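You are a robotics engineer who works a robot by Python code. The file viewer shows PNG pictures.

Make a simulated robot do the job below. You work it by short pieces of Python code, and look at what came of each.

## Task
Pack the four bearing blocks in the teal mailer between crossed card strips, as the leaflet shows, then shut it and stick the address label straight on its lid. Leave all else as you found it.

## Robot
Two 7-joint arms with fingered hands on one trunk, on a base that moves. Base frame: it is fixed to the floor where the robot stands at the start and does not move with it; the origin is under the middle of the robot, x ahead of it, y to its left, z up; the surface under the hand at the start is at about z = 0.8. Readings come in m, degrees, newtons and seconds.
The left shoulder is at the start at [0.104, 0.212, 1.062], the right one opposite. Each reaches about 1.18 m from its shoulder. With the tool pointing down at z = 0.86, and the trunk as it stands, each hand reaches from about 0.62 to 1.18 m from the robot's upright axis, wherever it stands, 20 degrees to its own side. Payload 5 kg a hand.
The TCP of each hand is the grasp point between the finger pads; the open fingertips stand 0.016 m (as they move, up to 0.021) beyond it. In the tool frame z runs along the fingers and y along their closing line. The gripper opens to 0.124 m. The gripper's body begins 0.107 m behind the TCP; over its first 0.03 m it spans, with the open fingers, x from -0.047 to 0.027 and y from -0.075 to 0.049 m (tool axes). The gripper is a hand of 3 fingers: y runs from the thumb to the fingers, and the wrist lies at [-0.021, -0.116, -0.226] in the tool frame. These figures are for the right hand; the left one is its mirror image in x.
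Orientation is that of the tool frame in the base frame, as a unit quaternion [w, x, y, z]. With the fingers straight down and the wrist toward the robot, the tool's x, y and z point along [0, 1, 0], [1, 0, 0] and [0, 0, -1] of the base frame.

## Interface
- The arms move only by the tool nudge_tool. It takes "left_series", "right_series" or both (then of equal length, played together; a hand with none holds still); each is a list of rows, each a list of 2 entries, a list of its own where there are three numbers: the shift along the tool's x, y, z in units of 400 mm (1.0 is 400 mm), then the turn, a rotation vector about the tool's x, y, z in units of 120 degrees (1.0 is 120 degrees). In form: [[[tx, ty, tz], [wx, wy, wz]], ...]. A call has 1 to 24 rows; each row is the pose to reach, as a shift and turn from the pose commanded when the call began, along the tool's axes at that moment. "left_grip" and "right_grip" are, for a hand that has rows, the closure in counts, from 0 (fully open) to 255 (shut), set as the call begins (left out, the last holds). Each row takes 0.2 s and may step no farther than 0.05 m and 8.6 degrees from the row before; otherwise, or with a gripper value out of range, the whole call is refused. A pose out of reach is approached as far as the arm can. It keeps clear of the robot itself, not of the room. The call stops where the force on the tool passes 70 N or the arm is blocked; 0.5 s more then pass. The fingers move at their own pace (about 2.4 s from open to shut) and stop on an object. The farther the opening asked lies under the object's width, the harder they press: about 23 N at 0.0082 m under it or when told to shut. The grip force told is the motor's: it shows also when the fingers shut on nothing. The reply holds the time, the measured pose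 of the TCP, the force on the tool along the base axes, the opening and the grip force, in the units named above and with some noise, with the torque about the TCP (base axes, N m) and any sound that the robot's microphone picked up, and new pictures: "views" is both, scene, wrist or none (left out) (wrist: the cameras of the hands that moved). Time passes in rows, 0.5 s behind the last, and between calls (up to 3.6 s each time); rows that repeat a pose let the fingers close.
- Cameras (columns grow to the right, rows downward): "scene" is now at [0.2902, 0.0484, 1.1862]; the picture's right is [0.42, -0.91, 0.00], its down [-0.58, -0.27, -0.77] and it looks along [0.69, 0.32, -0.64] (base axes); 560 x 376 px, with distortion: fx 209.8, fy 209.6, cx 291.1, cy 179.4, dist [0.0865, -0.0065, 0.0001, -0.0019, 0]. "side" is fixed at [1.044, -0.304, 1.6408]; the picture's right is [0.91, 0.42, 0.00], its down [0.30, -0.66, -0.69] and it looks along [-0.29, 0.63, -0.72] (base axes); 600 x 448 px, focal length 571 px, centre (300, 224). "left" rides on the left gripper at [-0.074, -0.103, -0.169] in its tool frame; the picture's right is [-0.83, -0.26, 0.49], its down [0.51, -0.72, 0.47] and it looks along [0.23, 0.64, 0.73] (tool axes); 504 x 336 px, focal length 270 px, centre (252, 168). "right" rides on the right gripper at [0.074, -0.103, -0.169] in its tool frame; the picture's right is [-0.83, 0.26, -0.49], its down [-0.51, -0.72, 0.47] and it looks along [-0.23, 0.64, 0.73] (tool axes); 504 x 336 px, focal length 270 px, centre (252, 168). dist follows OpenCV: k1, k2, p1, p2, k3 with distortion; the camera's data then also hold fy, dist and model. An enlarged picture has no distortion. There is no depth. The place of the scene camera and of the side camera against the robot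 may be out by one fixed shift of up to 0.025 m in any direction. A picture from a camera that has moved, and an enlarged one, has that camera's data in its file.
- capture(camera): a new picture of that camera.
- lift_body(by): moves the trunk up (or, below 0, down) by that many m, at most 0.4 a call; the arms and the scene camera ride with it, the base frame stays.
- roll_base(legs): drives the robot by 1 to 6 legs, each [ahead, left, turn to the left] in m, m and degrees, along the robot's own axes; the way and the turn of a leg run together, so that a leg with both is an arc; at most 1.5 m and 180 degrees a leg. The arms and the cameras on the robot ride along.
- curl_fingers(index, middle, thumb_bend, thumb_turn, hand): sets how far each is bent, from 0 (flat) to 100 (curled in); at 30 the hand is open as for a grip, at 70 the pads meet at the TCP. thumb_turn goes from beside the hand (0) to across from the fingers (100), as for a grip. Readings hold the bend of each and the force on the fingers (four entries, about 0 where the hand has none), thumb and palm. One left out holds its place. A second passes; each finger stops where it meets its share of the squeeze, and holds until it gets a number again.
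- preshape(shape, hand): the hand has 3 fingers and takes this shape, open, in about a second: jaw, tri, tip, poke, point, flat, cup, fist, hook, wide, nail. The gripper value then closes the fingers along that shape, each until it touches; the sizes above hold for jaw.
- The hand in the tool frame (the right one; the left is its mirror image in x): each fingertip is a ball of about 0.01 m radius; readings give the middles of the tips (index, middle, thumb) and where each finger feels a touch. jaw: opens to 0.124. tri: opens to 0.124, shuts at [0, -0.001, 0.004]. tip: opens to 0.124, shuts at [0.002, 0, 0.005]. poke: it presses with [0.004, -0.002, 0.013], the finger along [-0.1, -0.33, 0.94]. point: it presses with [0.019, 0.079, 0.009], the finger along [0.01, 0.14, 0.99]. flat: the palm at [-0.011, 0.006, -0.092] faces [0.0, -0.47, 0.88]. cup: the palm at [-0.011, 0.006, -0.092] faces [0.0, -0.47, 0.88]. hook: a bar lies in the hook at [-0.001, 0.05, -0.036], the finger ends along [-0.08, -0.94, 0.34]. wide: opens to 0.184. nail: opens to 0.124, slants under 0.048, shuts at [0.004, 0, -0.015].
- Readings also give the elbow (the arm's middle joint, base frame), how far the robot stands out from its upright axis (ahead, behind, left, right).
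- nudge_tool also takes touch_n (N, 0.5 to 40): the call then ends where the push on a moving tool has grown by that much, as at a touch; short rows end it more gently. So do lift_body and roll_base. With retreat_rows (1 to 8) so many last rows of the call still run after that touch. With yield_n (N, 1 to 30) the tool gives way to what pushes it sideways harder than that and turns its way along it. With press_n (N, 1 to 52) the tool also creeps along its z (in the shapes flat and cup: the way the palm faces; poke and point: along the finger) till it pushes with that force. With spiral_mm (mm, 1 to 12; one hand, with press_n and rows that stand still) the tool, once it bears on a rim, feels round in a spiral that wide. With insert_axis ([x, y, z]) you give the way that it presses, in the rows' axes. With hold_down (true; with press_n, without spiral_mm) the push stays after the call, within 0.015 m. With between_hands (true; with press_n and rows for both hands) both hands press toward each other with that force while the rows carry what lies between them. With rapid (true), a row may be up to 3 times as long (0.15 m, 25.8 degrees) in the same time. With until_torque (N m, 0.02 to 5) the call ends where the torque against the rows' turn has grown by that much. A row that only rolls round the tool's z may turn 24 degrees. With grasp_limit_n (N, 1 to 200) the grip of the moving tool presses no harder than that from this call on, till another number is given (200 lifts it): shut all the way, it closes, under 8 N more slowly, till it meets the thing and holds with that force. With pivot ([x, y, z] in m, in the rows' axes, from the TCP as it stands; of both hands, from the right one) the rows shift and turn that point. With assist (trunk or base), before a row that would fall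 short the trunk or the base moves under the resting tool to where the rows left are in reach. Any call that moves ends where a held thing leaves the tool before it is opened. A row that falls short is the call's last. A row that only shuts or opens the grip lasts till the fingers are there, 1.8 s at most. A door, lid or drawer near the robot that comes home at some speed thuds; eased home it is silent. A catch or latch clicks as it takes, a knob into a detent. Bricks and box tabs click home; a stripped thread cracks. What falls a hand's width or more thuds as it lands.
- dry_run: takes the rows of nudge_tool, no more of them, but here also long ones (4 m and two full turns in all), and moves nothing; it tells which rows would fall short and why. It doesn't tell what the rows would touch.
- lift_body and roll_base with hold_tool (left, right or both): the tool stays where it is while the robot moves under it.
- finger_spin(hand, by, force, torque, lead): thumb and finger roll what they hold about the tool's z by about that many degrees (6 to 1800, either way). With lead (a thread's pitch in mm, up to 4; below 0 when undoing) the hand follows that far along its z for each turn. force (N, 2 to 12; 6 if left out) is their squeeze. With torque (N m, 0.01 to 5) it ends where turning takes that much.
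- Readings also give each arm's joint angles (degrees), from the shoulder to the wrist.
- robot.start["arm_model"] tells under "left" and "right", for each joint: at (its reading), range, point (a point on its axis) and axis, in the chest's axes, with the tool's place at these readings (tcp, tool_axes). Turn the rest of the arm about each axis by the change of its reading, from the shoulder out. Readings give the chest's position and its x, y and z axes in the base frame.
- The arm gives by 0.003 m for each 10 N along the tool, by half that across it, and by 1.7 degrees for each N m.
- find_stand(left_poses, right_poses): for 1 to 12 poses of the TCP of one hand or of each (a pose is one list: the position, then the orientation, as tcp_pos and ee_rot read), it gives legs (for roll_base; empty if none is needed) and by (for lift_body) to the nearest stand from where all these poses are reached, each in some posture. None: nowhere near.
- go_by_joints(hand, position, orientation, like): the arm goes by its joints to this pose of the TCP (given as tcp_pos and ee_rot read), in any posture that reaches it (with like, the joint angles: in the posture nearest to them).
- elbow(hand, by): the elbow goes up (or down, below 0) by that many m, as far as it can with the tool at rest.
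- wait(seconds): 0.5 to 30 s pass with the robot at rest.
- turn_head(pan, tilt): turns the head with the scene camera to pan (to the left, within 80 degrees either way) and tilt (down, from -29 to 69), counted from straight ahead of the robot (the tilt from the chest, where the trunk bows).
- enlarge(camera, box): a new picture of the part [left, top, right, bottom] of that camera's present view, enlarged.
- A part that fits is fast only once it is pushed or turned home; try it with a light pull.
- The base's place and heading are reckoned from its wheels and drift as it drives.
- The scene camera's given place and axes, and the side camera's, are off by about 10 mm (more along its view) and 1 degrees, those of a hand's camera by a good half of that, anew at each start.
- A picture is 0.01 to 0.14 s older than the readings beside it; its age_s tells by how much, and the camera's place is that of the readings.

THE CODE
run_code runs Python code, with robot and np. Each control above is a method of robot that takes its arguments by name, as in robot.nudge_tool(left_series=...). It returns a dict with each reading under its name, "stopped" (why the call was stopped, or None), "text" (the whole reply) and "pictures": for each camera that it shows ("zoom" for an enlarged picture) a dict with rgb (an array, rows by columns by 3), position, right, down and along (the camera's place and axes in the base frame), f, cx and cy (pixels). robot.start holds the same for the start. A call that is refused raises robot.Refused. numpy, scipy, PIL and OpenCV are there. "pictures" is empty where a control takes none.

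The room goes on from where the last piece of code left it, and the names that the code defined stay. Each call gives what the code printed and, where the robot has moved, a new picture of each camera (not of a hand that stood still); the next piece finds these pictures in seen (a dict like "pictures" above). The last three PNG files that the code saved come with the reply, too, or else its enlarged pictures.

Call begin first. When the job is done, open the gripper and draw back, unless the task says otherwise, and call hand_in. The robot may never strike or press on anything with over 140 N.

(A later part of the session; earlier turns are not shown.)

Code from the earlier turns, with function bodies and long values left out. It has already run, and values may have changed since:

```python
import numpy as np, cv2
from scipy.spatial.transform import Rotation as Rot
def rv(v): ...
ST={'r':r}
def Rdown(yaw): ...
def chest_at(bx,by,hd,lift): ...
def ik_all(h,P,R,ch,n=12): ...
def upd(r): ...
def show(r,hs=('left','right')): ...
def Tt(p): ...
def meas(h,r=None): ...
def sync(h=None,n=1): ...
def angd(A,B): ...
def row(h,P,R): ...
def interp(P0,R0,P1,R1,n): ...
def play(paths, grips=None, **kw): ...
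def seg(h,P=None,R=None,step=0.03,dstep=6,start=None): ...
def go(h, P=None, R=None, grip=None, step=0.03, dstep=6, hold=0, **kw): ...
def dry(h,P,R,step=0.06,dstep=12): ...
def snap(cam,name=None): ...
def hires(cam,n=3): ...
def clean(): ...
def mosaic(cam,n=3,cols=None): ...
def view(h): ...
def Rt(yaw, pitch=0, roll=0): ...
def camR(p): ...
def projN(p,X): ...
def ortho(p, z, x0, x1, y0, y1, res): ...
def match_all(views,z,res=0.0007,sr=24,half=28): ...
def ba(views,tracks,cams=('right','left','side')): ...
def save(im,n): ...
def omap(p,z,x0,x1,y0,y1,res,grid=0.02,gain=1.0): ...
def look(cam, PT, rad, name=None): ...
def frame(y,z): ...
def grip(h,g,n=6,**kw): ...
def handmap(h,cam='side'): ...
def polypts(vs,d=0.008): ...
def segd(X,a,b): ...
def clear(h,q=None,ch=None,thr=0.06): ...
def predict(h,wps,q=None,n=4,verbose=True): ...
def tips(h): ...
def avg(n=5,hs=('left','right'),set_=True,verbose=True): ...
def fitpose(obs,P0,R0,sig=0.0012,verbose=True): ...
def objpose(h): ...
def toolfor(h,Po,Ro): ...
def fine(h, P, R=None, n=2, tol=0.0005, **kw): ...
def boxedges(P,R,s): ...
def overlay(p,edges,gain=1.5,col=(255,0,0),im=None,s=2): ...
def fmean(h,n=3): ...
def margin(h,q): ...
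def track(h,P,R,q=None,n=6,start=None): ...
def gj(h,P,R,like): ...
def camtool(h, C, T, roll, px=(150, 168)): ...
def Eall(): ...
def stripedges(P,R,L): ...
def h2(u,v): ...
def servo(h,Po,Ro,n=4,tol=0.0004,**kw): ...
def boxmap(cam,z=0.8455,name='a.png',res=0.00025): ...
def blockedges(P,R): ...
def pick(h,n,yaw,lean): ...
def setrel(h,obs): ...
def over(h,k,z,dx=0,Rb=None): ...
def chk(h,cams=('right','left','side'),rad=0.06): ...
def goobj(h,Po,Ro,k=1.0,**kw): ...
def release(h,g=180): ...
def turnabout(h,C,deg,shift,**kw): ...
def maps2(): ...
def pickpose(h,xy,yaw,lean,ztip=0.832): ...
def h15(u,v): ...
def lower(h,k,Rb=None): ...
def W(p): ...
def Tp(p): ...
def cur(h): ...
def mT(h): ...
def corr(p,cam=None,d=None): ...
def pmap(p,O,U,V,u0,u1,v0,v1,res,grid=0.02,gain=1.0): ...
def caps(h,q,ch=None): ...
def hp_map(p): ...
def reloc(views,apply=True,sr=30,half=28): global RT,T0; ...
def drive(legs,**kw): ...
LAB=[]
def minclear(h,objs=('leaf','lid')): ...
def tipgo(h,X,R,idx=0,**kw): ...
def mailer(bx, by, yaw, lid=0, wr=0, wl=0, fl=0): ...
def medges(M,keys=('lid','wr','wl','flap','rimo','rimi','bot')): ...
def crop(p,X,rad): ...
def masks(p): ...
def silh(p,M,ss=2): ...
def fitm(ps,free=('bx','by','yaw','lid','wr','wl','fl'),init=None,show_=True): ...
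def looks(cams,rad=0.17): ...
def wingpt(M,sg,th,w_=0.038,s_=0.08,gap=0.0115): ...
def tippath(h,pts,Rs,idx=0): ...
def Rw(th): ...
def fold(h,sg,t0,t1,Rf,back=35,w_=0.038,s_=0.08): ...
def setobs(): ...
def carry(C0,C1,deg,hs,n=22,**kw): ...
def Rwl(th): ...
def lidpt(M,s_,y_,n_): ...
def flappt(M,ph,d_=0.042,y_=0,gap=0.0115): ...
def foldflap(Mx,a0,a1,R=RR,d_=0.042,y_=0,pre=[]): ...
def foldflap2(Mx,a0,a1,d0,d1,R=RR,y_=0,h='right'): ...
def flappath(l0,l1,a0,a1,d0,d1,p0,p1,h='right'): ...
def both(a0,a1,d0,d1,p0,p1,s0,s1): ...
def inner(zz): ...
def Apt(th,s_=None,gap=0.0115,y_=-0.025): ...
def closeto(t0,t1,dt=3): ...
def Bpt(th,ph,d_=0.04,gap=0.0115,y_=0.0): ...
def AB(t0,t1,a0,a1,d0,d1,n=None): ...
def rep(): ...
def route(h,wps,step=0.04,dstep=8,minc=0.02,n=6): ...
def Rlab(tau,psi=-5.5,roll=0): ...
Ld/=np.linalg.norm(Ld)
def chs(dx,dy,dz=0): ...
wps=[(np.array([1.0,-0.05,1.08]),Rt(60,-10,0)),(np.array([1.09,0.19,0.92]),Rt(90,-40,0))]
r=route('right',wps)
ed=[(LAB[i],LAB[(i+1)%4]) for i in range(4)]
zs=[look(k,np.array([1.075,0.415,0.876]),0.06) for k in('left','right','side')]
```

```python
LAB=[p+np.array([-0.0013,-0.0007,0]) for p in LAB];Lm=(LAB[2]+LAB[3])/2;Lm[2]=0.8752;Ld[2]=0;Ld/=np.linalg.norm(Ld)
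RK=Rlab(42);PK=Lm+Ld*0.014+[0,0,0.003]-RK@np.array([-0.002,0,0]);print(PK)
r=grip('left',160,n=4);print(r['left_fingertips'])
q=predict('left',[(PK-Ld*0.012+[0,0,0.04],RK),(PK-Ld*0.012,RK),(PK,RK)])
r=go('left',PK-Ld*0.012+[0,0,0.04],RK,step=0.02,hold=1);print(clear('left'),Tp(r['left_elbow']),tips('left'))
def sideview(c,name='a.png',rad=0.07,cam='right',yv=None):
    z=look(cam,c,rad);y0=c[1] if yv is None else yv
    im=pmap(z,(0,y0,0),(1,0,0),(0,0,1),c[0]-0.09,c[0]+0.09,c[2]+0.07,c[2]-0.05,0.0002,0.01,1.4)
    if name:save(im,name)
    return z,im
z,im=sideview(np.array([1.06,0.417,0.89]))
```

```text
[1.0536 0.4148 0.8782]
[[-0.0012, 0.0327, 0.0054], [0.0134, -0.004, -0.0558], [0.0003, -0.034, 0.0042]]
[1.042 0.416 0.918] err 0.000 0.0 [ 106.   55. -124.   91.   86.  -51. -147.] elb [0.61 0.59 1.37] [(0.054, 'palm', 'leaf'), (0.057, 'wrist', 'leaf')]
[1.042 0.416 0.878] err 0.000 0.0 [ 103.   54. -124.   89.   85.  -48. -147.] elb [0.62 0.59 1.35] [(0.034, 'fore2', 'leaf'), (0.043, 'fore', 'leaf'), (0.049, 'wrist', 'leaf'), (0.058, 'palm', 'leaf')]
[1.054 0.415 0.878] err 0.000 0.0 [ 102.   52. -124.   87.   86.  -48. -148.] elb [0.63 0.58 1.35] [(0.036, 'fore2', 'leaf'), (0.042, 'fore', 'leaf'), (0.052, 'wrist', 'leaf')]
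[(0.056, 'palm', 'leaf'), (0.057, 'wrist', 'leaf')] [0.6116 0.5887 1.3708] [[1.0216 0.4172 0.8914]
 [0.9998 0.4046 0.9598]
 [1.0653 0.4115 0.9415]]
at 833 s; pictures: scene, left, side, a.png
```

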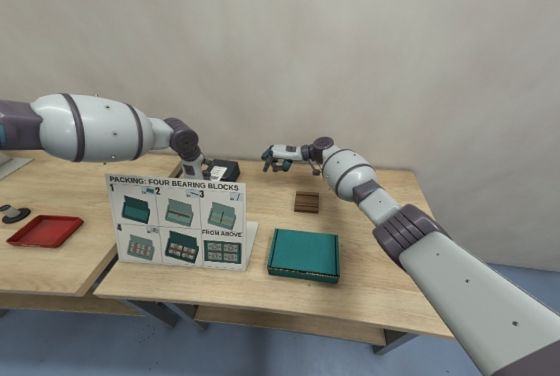

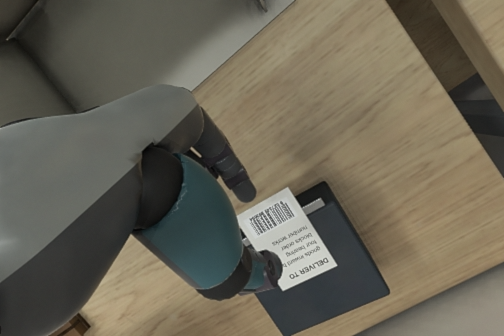

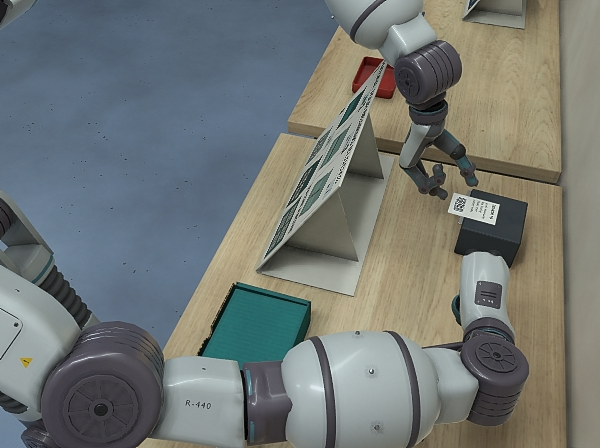

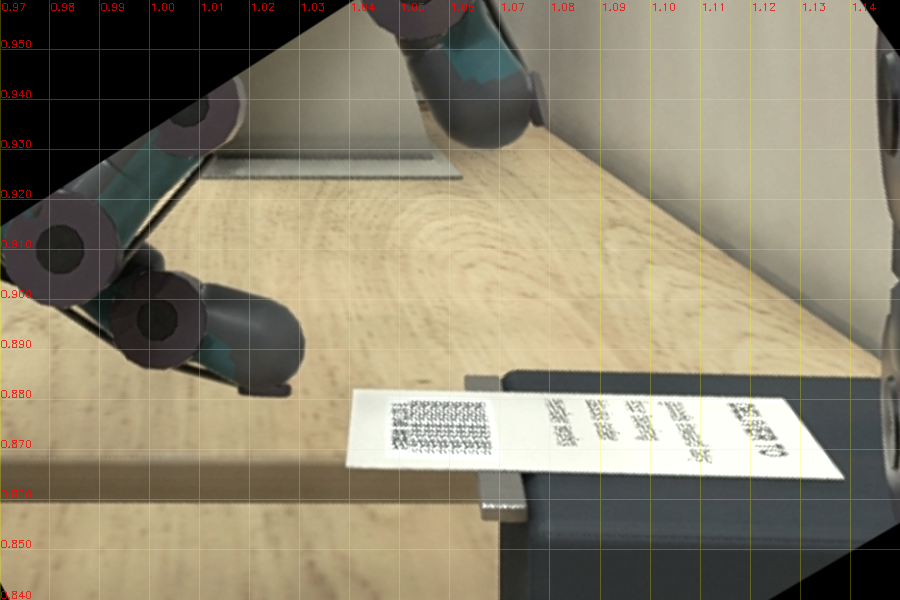

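```python
PK=PK+[0,0,-0.001]
r=go('left',PK-Ld*0.012,RK,step=0.012,touch_n=4);print(clear('left'))
r=go('left',PK,RK,step=0.006,touch_n=4)
r=grip('left',210,n=5,grasp_limit_n=4);print(fine('left',PK),tips('left'),r['left_finger forces'],clear('left'))
z,im=sideview(np.array([1.06,0.417,0.89]))
z=look('left',np.array([1.065,0.415,0.876]),0.05);save(overlay(z,[],gain=1.2,s=1.6),'b.png')
```

```text
[(0.033, 'fore2', 'leaf'), (0.044, 'fore', 'leaf'), (0.048, 'wrist', 'leaf'), (0.06, 'palm', 'leaf')]
[-0.0004  0.0023  0.0007] [[1.0433 0.4193 0.8593]
 [1.0121 0.4082 0.9196]
 [1.0701 0.4155 0.8923]] [0.0, 0.1, 0.0, 0.0, 0.0, 0.0] [(0.041, 'fore2', 'leaf'), (0.042, 'fore', 'leaf')]
at 840 s; pictures: scene, left, side, a.png, b.png
```

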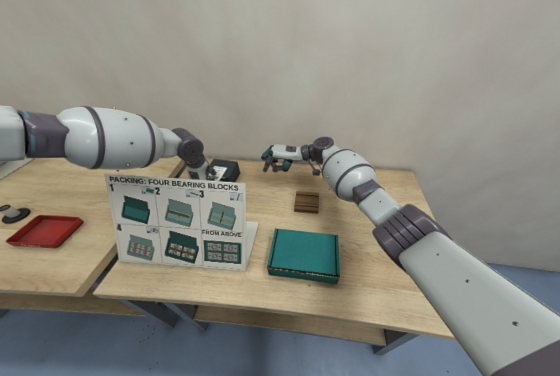

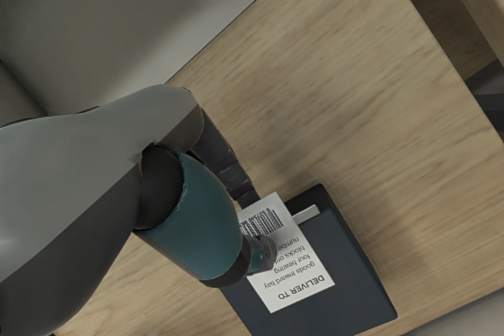

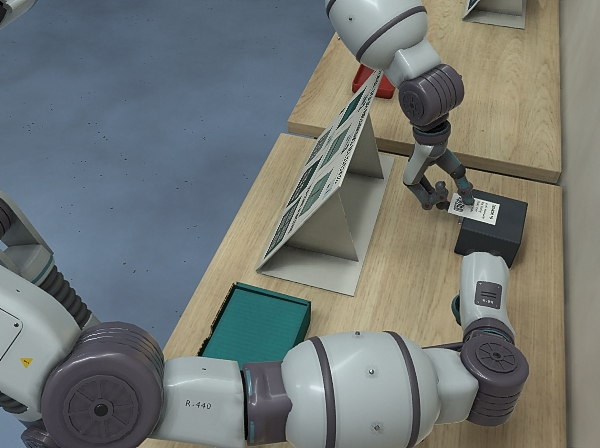

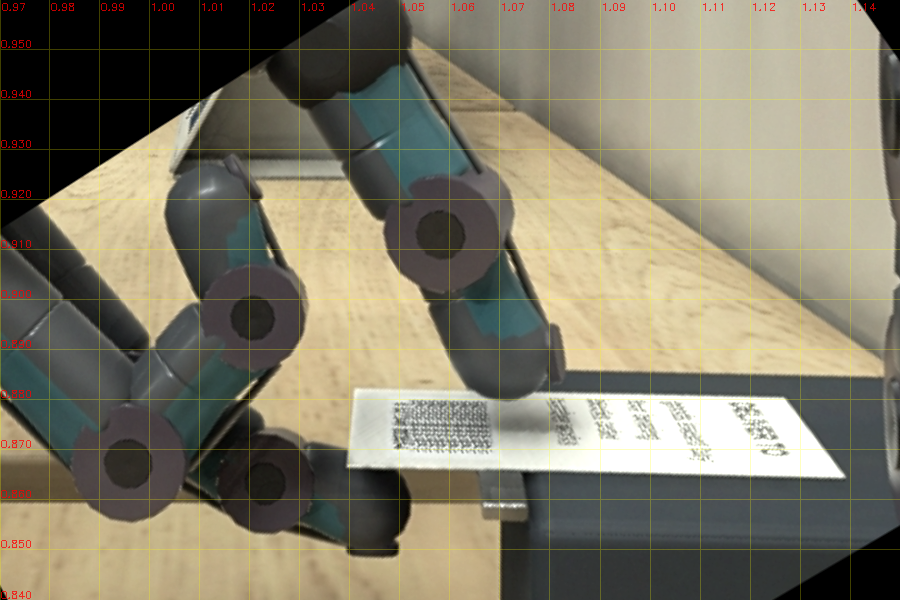

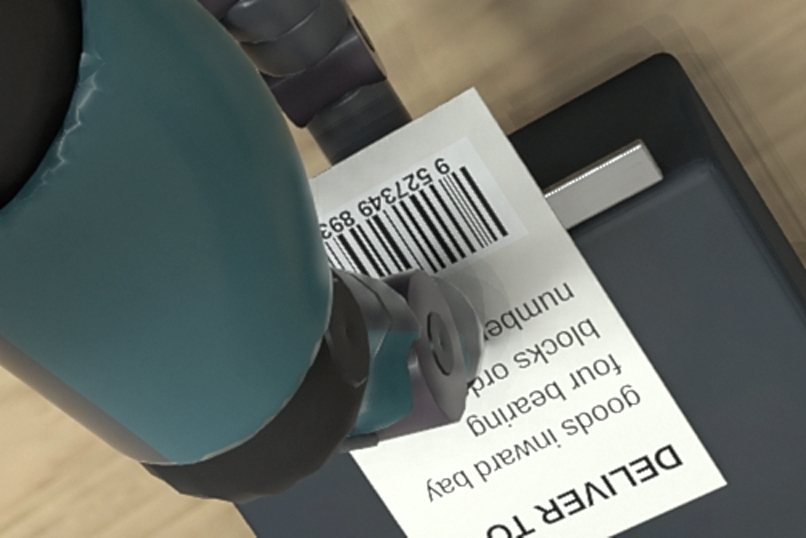

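```python
P,R=cur('left')
r=go('left',P+Ld*0.003+[0,0,0.004],RK,step=0.002,grip=222,hold=5,grasp_limit_n=4);print(tips('left'),r['left_finger forces'],Tt(r['left_mean force']),r['left_grip_width'])
z,im=sideview(np.array([1.06,0.417,0.89]))
z=look('left',np.array([1.065,0.415,0.876]),0.05);save(overlay(z,[],gain=1.2,s=1.6),'b.png')
```

```text
[[1.0469 0.4195 0.8654]
 [1.0148 0.4078 0.9226]
 [1.0697 0.4151 0.8939]] [0.1, 0.0, 0.1, 0.1, 0.1, 0.0] [-0.1592 -0.2217 -0.15  ] 0.0166
at 841 s; pictures: scene, left, side, a.png, b.png
```

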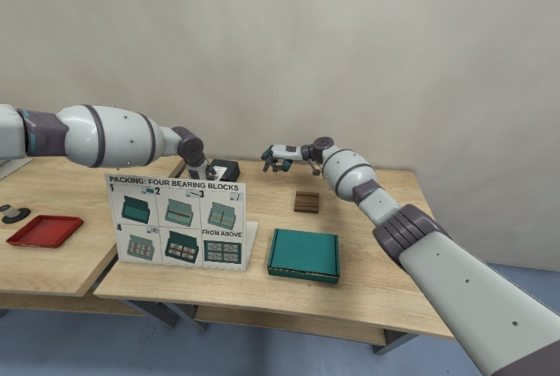

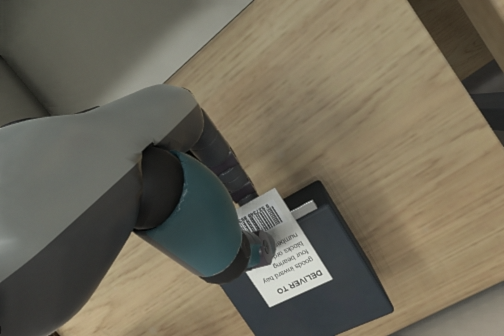

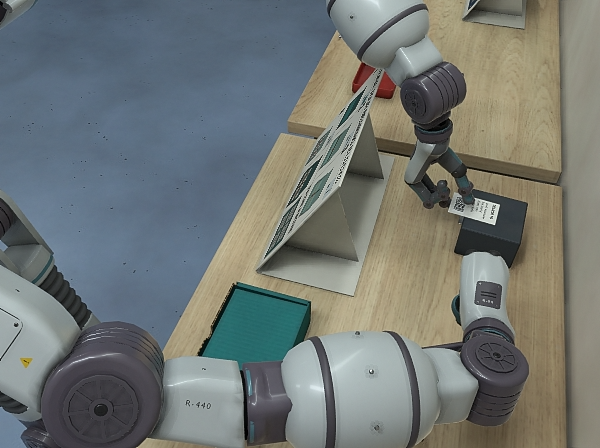

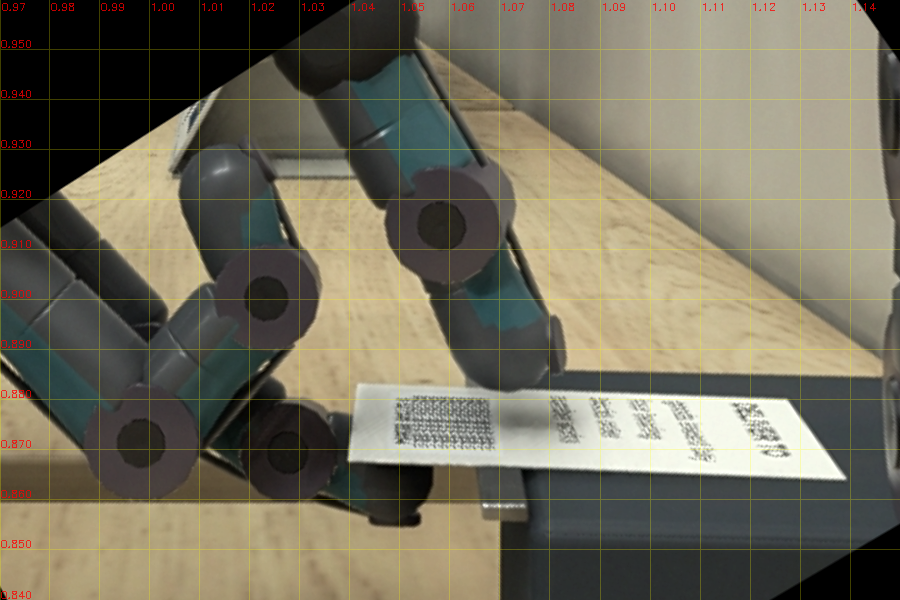

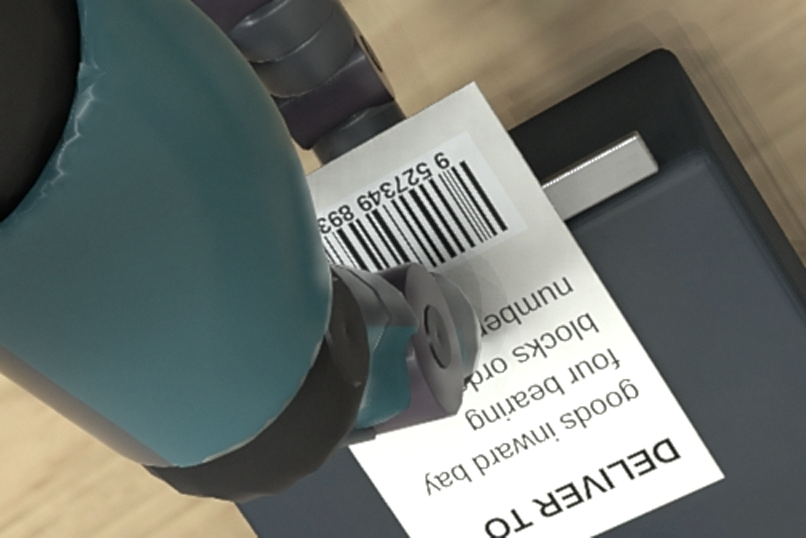

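```python
P,R=cur('left')
r=go('left',P+Ld*0.001+[0,0,0.004],RK,step=0.002,grip=230,hold=5,grasp_limit_n=4);print(tips('left'),r['left_finger forces'],Tt(r['left_mean force']),r['left_grip_width'])
z,im=sideview(np.array([1.06,0.417,0.89]))
z=look('left',np.array([1.065,0.415,0.876]),0.05);save(overlay(z,[],gain=1.2,s=1.6),'b.png')
```

```text
[[1.0508 0.4191 0.87  ]
 [1.0165 0.4079 0.9254]
 [1.07   0.4159 0.8956]] [0.1, 0.0, 0.0, 0.0, 0.0, 0.0] [-0.0905  0.0014 -0.04  ] 0.0151
at 843 s; pictures: scene, left, side, a.png, b.png
```

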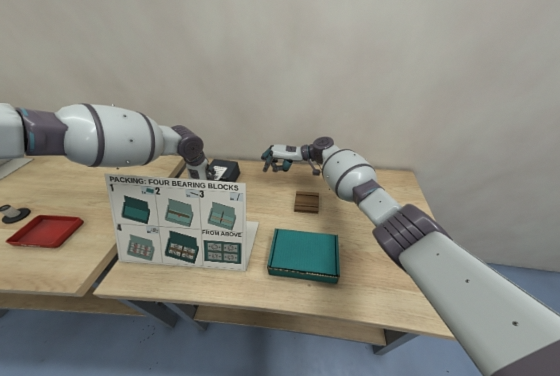

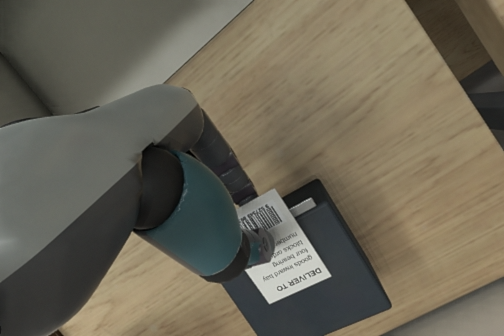

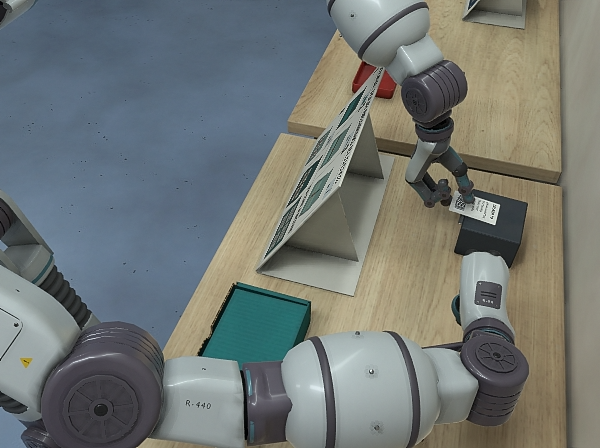

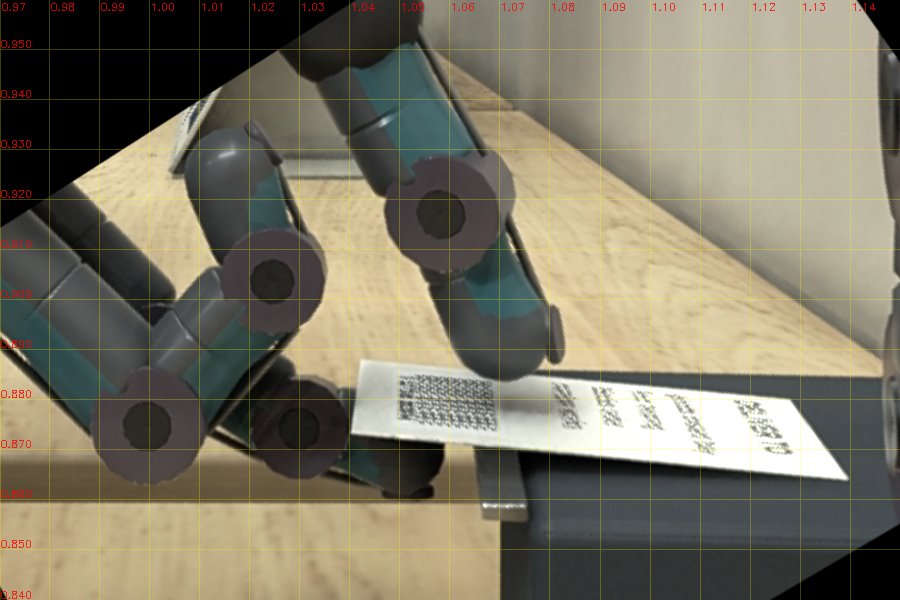

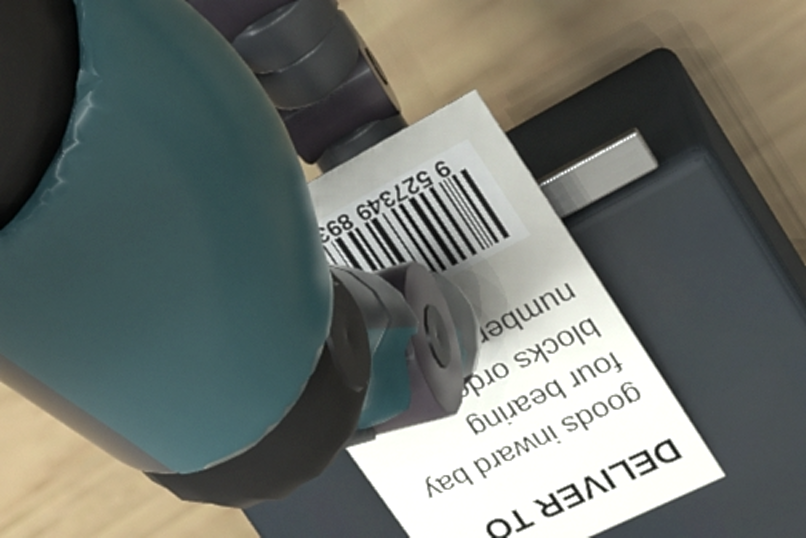

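```python
cvec=np.array([-0.0033,0.020,0.002]);Bt=frame(cvec,np.array([0,0,1.])-cvec*cvec[2]/(cvec@cvec))
def Rpin(al,psi=-5.5): return Rlab(al,psi)@Bt.T
E=Lm+Ld*0.09;E[2]=0.8755
def Cidx(al,rho):
    t=np.radians(al);u=Ld*np.cos(t)-np.array([0,0,np.sin(t)]);n=Ld*np.sin(t)+np.array([0,0,np.cos(t)]);return E-rho*u-0.0102*n
print(Cidx(3.5,0.0785),tips('left')[0],angd(RK,Rpin(31)))
Rf=Rpin(31);w=Rot.from_matrix(RK.T@Rf).as_rotvec()
def stage(u0,u1,n):
    us=list(np.linspace(u0,u1,n+1))[1:]+[u1]*2
    return [Cidx(3.5+(25.5-3.5)*u,0.0785-0.005*u) for u in us],[RK@rv(w*u) for u in us]
pts,Rs=stage(0,1,2);t=np.array(ST['r']['left_fingertips'][0])
q=predict('left',[(X-R@t,R) for X,R in zip(pts[:2],Rs[:2])])
r=play({'left':tippath('left',*stage(0,0.5,8))});print(tips('left'),r['left_finger forces'],clear('left'))
z,im=sideview(np.array([1.07,0.417,0.90]))
z=look('left',np.array([1.075,0.415,0.885]),0.06);save(overlay(z,[],gain=1.2,s=1.6),'b.png')
```

```text
[1.0508 0.4171 0.8701] [1.0508 0.4191 0.87  ] 10.793769404879495
[1.059 0.416 0.9  ] err 0.000 0.0 [ 102.   55. -121.   88.   87.  -46. -147.] elb [0.61 0.59 1.35] [(0.049, 'fore', 'leaf'), (0.049, 'fore2', 'leaf')]
[1.064 0.416 0.913] err 0.000 0.0 [ 102.   56. -120.   89.   88.  -44. -146.] elb [0.6  0.6  1.35] [(0.052, 'fore2', 'leaf'), (0.057, 'fore', 'leaf')]
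[[1.0516 0.4153 0.8849]
 [1.0156 0.4062 0.9395]
 [1.0698 0.4149 0.9114]] [0.1, 0.0, 0.0, 0.1, 0.0, 0.1] [(0.051, 'fore2', 'leaf'), (0.056, 'fore', 'leaf')]
at 845 s; pictures: scene, left, side, a.png, b.png
```

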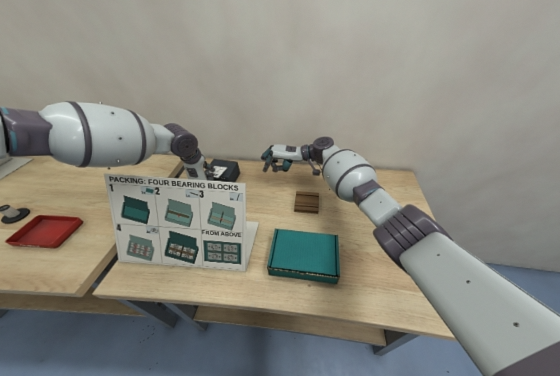

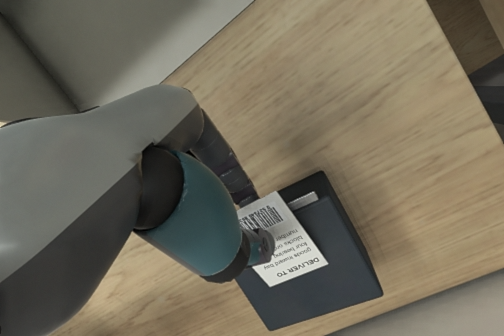

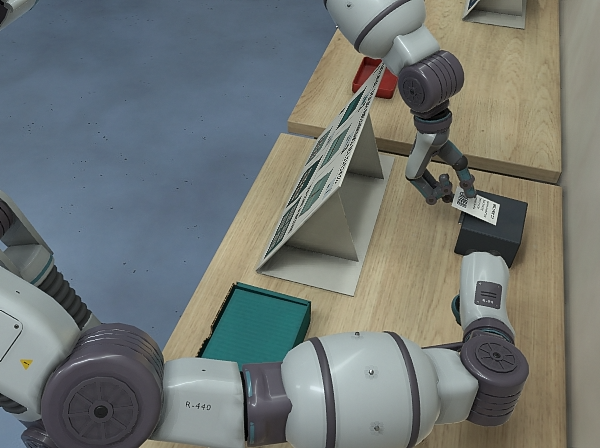

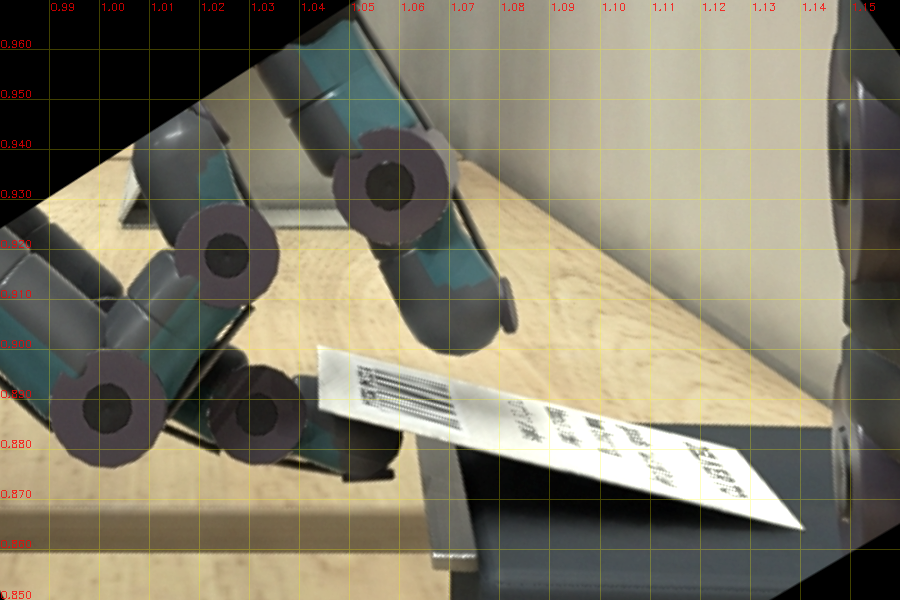

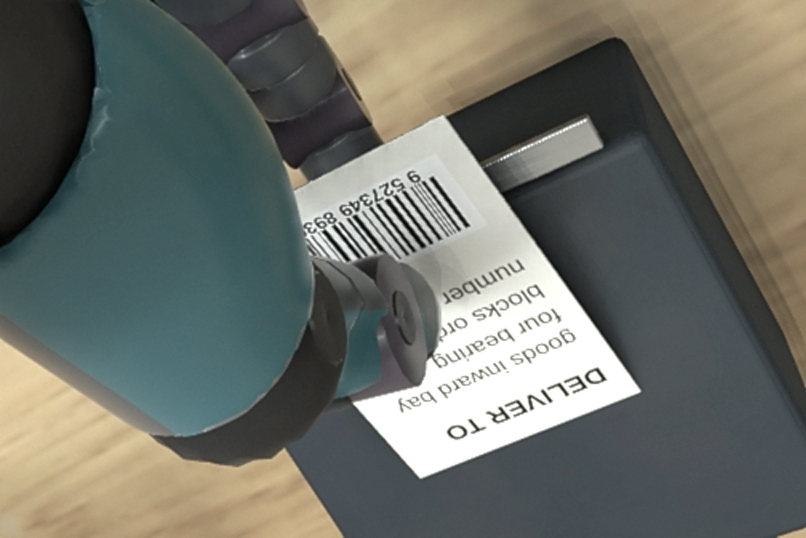

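```python
r=play({'left':tippath('left',*stage(0.5,1,8))});print(tips('left'),r['left_finger forces'],clear('left'))
z,im=sideview(np.array([1.07,0.417,0.90]))
z=look('left',np.array([1.085,0.415,0.895]),0.06);save(overlay(z,[],gain=1.2,s=1.6),'b.png')
```

```text
[[1.058  0.4149 0.8982]
 [1.0203 0.4077 0.9519]
 [1.0752 0.4171 0.9253]] [0.0, 0.0, 0.1, 0.0, 0.1, 0.1] [(0.056, 'fore2', 'leaf')]
at 847 s; pictures: scene, left, side, a.png, b.png
```

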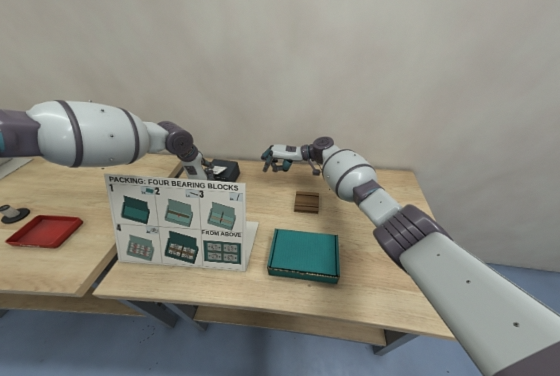

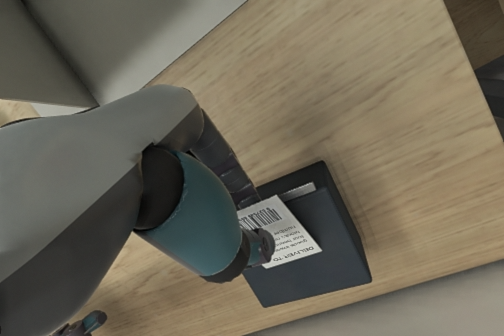

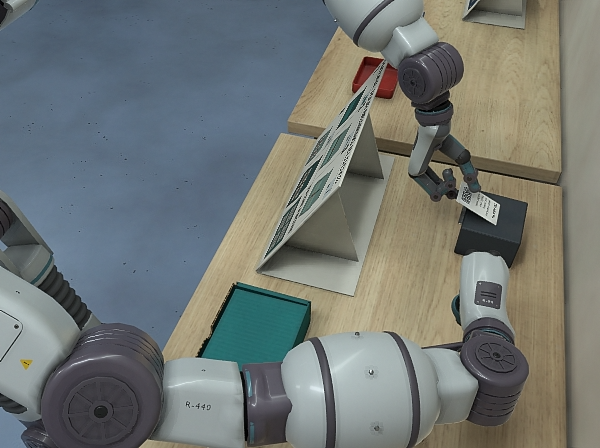

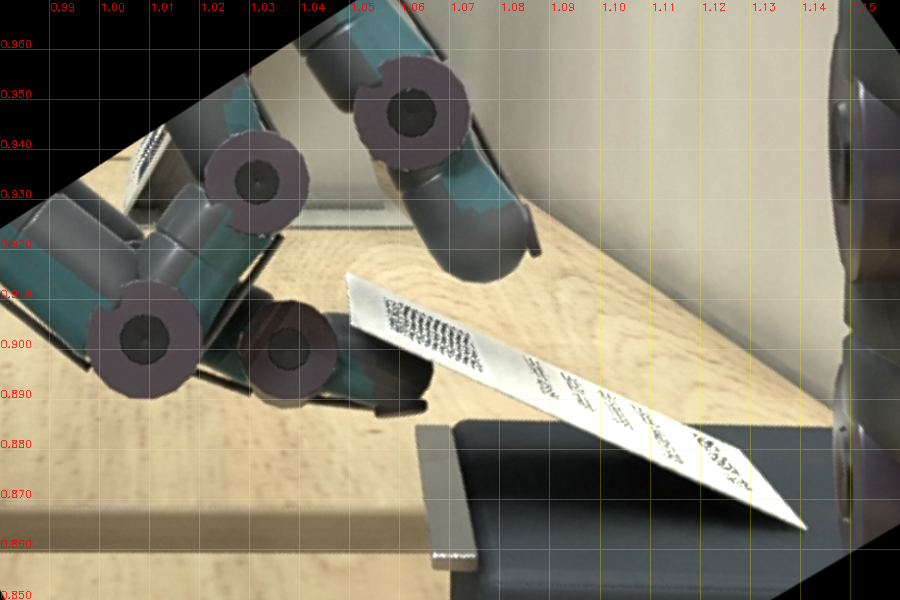

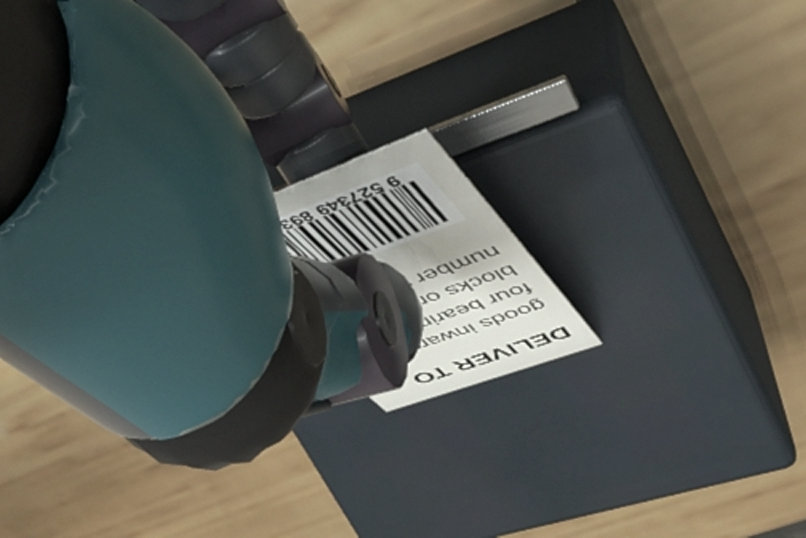

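```python
r=grip('left',255,n=8,grasp_limit_n=5);show(r,['left']);print(tips('left'),r['left_fingertips'],Tt(r['left_mean force']))
z,im=sideview(np.array([1.07,0.417,0.90]))
z=look('left',np.array([1.085,0.415,0.895]),0.06);save(overlay(z,[],gain=1.2,s=1.6),'b.png')
```

```text
stopped: None t 849.5
left pos [0.9995, 0.5479, 0.9134] F [-0.2, -0.7, -0.8] T [0.01, 0.0, 0.03] w 0.0001 gf 4.9 ff [4.8, 0.0, 0.0, 0.0, 4.8, 0.0] q [102.0, 56.0, -120.0, 89.0, 89.0, -44.0, -146.0] elb [0.5227, 0.6676, 1.3549]
  | left_touch: [[-0.0019, -0.0014, 0.0046], -, [-0.0019, -0.0022, 0.0053]]
[[1.0632 0.4181 0.905 ]
 [1.012  0.4084 0.9589]
 [1.0718 0.4156 0.9199]] [[-0.004, 0.0061, 0.0051], [0.0129, -0.0041, -0.0672], [0.0004, -0.0106, 0.0032]] [-0.0967  0.0324  0.    ]
at 850 s; pictures: scene, left, side, a.png, b.png
```

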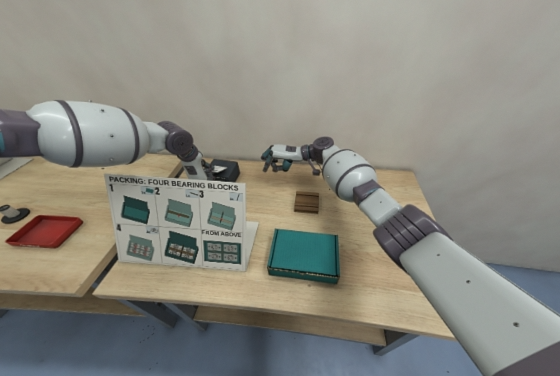

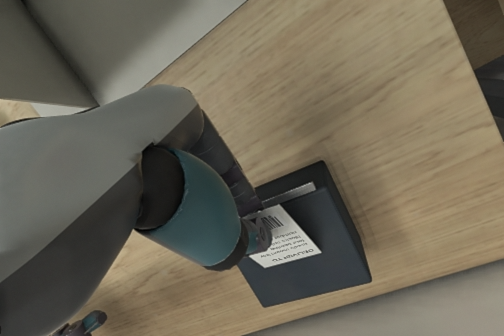

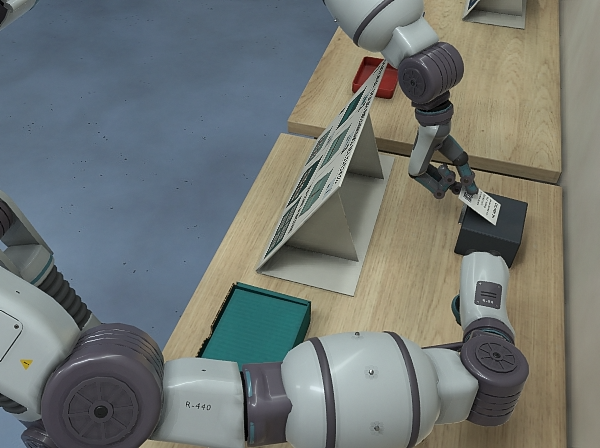

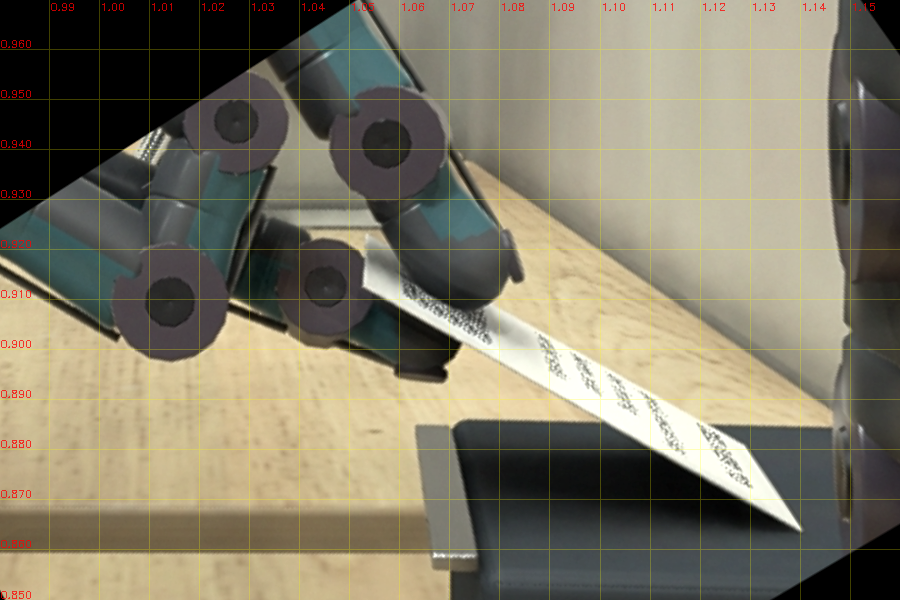

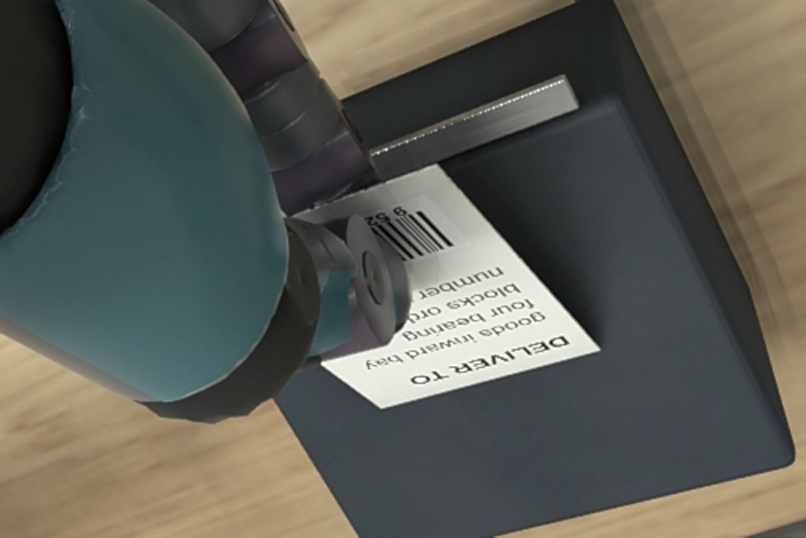

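```python
P,R=cur('left')
r=go('left',P+[0,0,0.02],R,step=0.003,hold=3,touch_n=3);show(r,['left']);print(r['left_fingertips'],Tt(r.get('left_mean force',r['left_force'])))
z,im=sideview(np.array([1.07,0.417,0.91]))
z=look('left',np.array([1.085,0.415,0.915]),0.06);save(overlay(z,[],gain=1.2,s=1.6),'b.png')
```

```text
stopped: None t 851.7
left pos [0.999, 0.5481, 0.9336] F [0.0, -0.1, -0.6] T [0.01, 0.03, -0.02] w 0.0001 gf 5.1 ff [4.7, 0.0, 0.0, 0.0, 4.7, 0.0] q [105.0, 57.0, -120.0, 90.0, 90.0, -46.0, -146.0] elb [0.5186, 0.6714, 1.3645]
  | left_touch: [[-0.002, -0.0008, 0.0044], -, [-0.0019, -0.0023, 0.0047]]
[[-0.004, 0.0061, 0.0051], [0.0129, -0.0041, -0.0672], [0.0004, -0.0106, 0.0032]] [0.4382 0.1965 0.43  ]
at 852 s; pictures: scene, left, side, a.png, b.png
```

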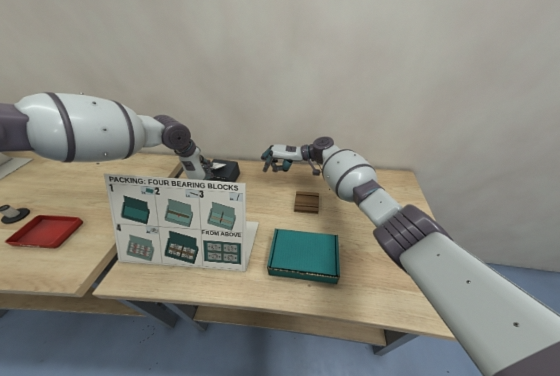

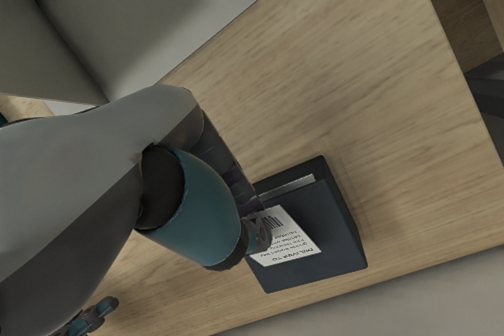

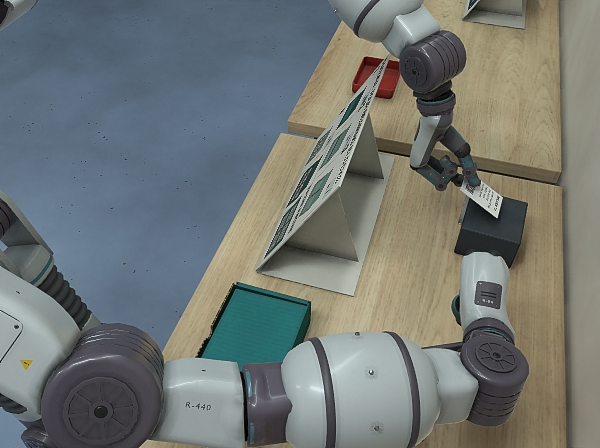

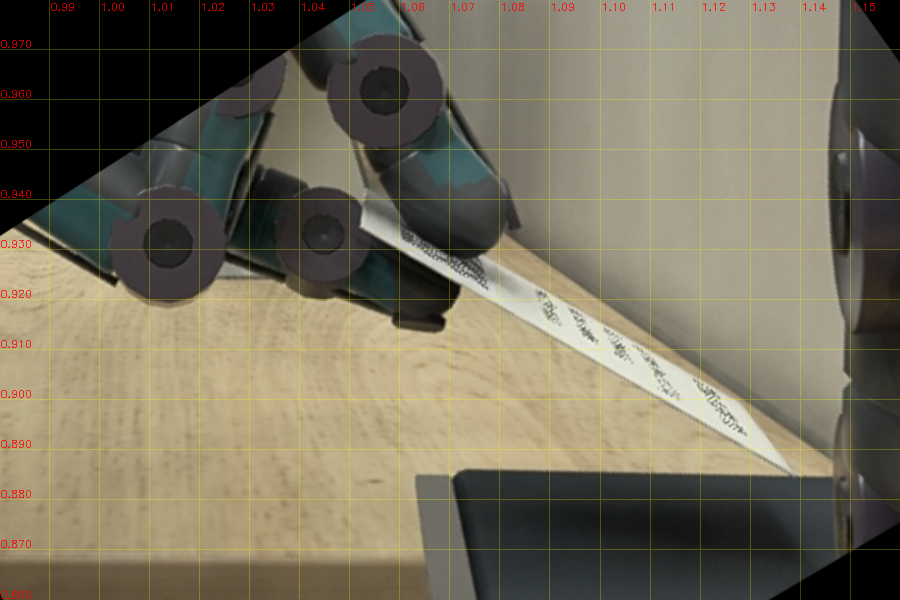

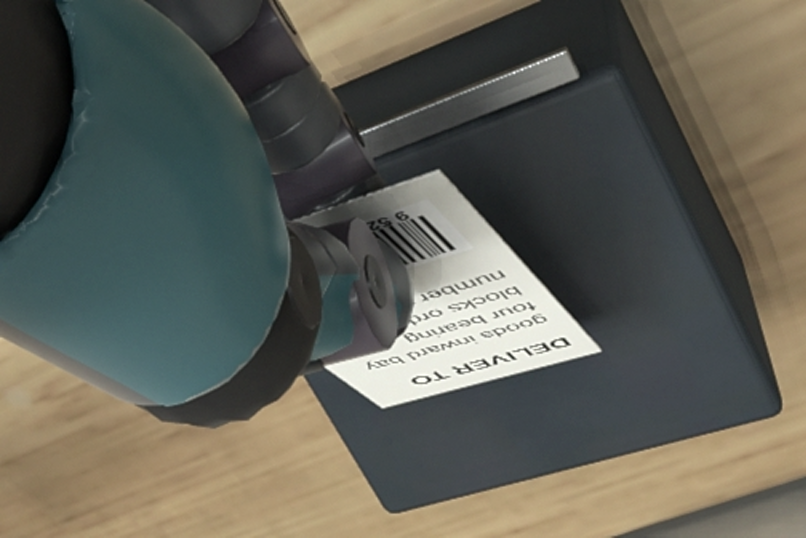

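```python
r=route('right',[(np.array([1.0,-0.05,1.06]),Rt(70,-15,0)),(np.array([0.98,-0.25,1.08]),Rt(70,-10,0))])
P,R=cur('left')
r=route('left',[(np.array([1.07,0.41,1.06]),R),(np.array([1.05,0.25,1.12]),R),(np.array([1.0,0.06,1.08]),R)],step=0.025)
print(r['left_finger forces'])
r=drive([[-0.22,0,0]])
reloc([corr(mosaic('left',2,[1])),corr(mosaic('right',2,[0]))]);clean()
print(mT('left')[0],mT('right')[0],clear('left'),clear('right'));show(ST['r'])
z=look('left',mT('left')[0]+[0.02,0,-0.015],0.06);save(overlay(z,[],gain=1.2,s=1.6),'b.png')
```

```text
right [ 68.  44. -59.  98.  91. -53. -29.] [ 0.64 -0.51  1.18] []
right [ 66.  59. -53.  97. 105. -62. -44.] [ 0.55 -0.61  1.23] []
left [ 113.   59. -117.   94.   94.  -57. -147.] [0.58 0.61 1.41] []
left [ 118.   50. -116.  103.   90.  -60. -126.] [0.63 0.56 1.45] []
left [ 116.   33. -115.  109.   82.  -59. -101.] [0.72 0.45 1.46] []
[4.7, 0.0, 0.1, 0.1, 4.7, 0.0]
None [0.0795, 0.0138, 7.5] [0.083 0.001 0.   ]
reloc n 354 shift mm [ 3.2 -1.3] deg -0.03 med 0.3990261664443429
[0.7804 0.0578 1.0816] [ 0.7598 -0.2526  1.0795] [] []
stopped: None t 865.0
left pos [0.7676, 0.157, 1.0816] F [-0.6, -0.3, 0.5] T [-0.01, -0.04, 0.01] w 0.0001 gf 4.3 ff [4.9, 0.1, 0.0, 0.0, 4.9, 0.0] q [116.0, 34.0, -115.0, 109.0, 82.0, -59.0, -101.0] elb [0.4441, 0.5153, 1.4545]
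right pos [0.786, -0.1535, 1.0795] F [0.3, 0.0, 0.1] T [0.02, -0.03, -0.02] w 0.0 gf 0.0 ff [0.0, 0.1, 0.0, 0.0, 0.1, 0.0] q [67.0, 59.0, -54.0, 97.0, 105.0, -61.0, -44.0] elb [0.4097, -0.5579, 1.2324]
  | left_touch: [[-0.0021, -0.0007, 0.004], -, [-0.002, -0.0023, 0.0054]]
at 865 s; pictures: scene, right, left, side, b.png
```

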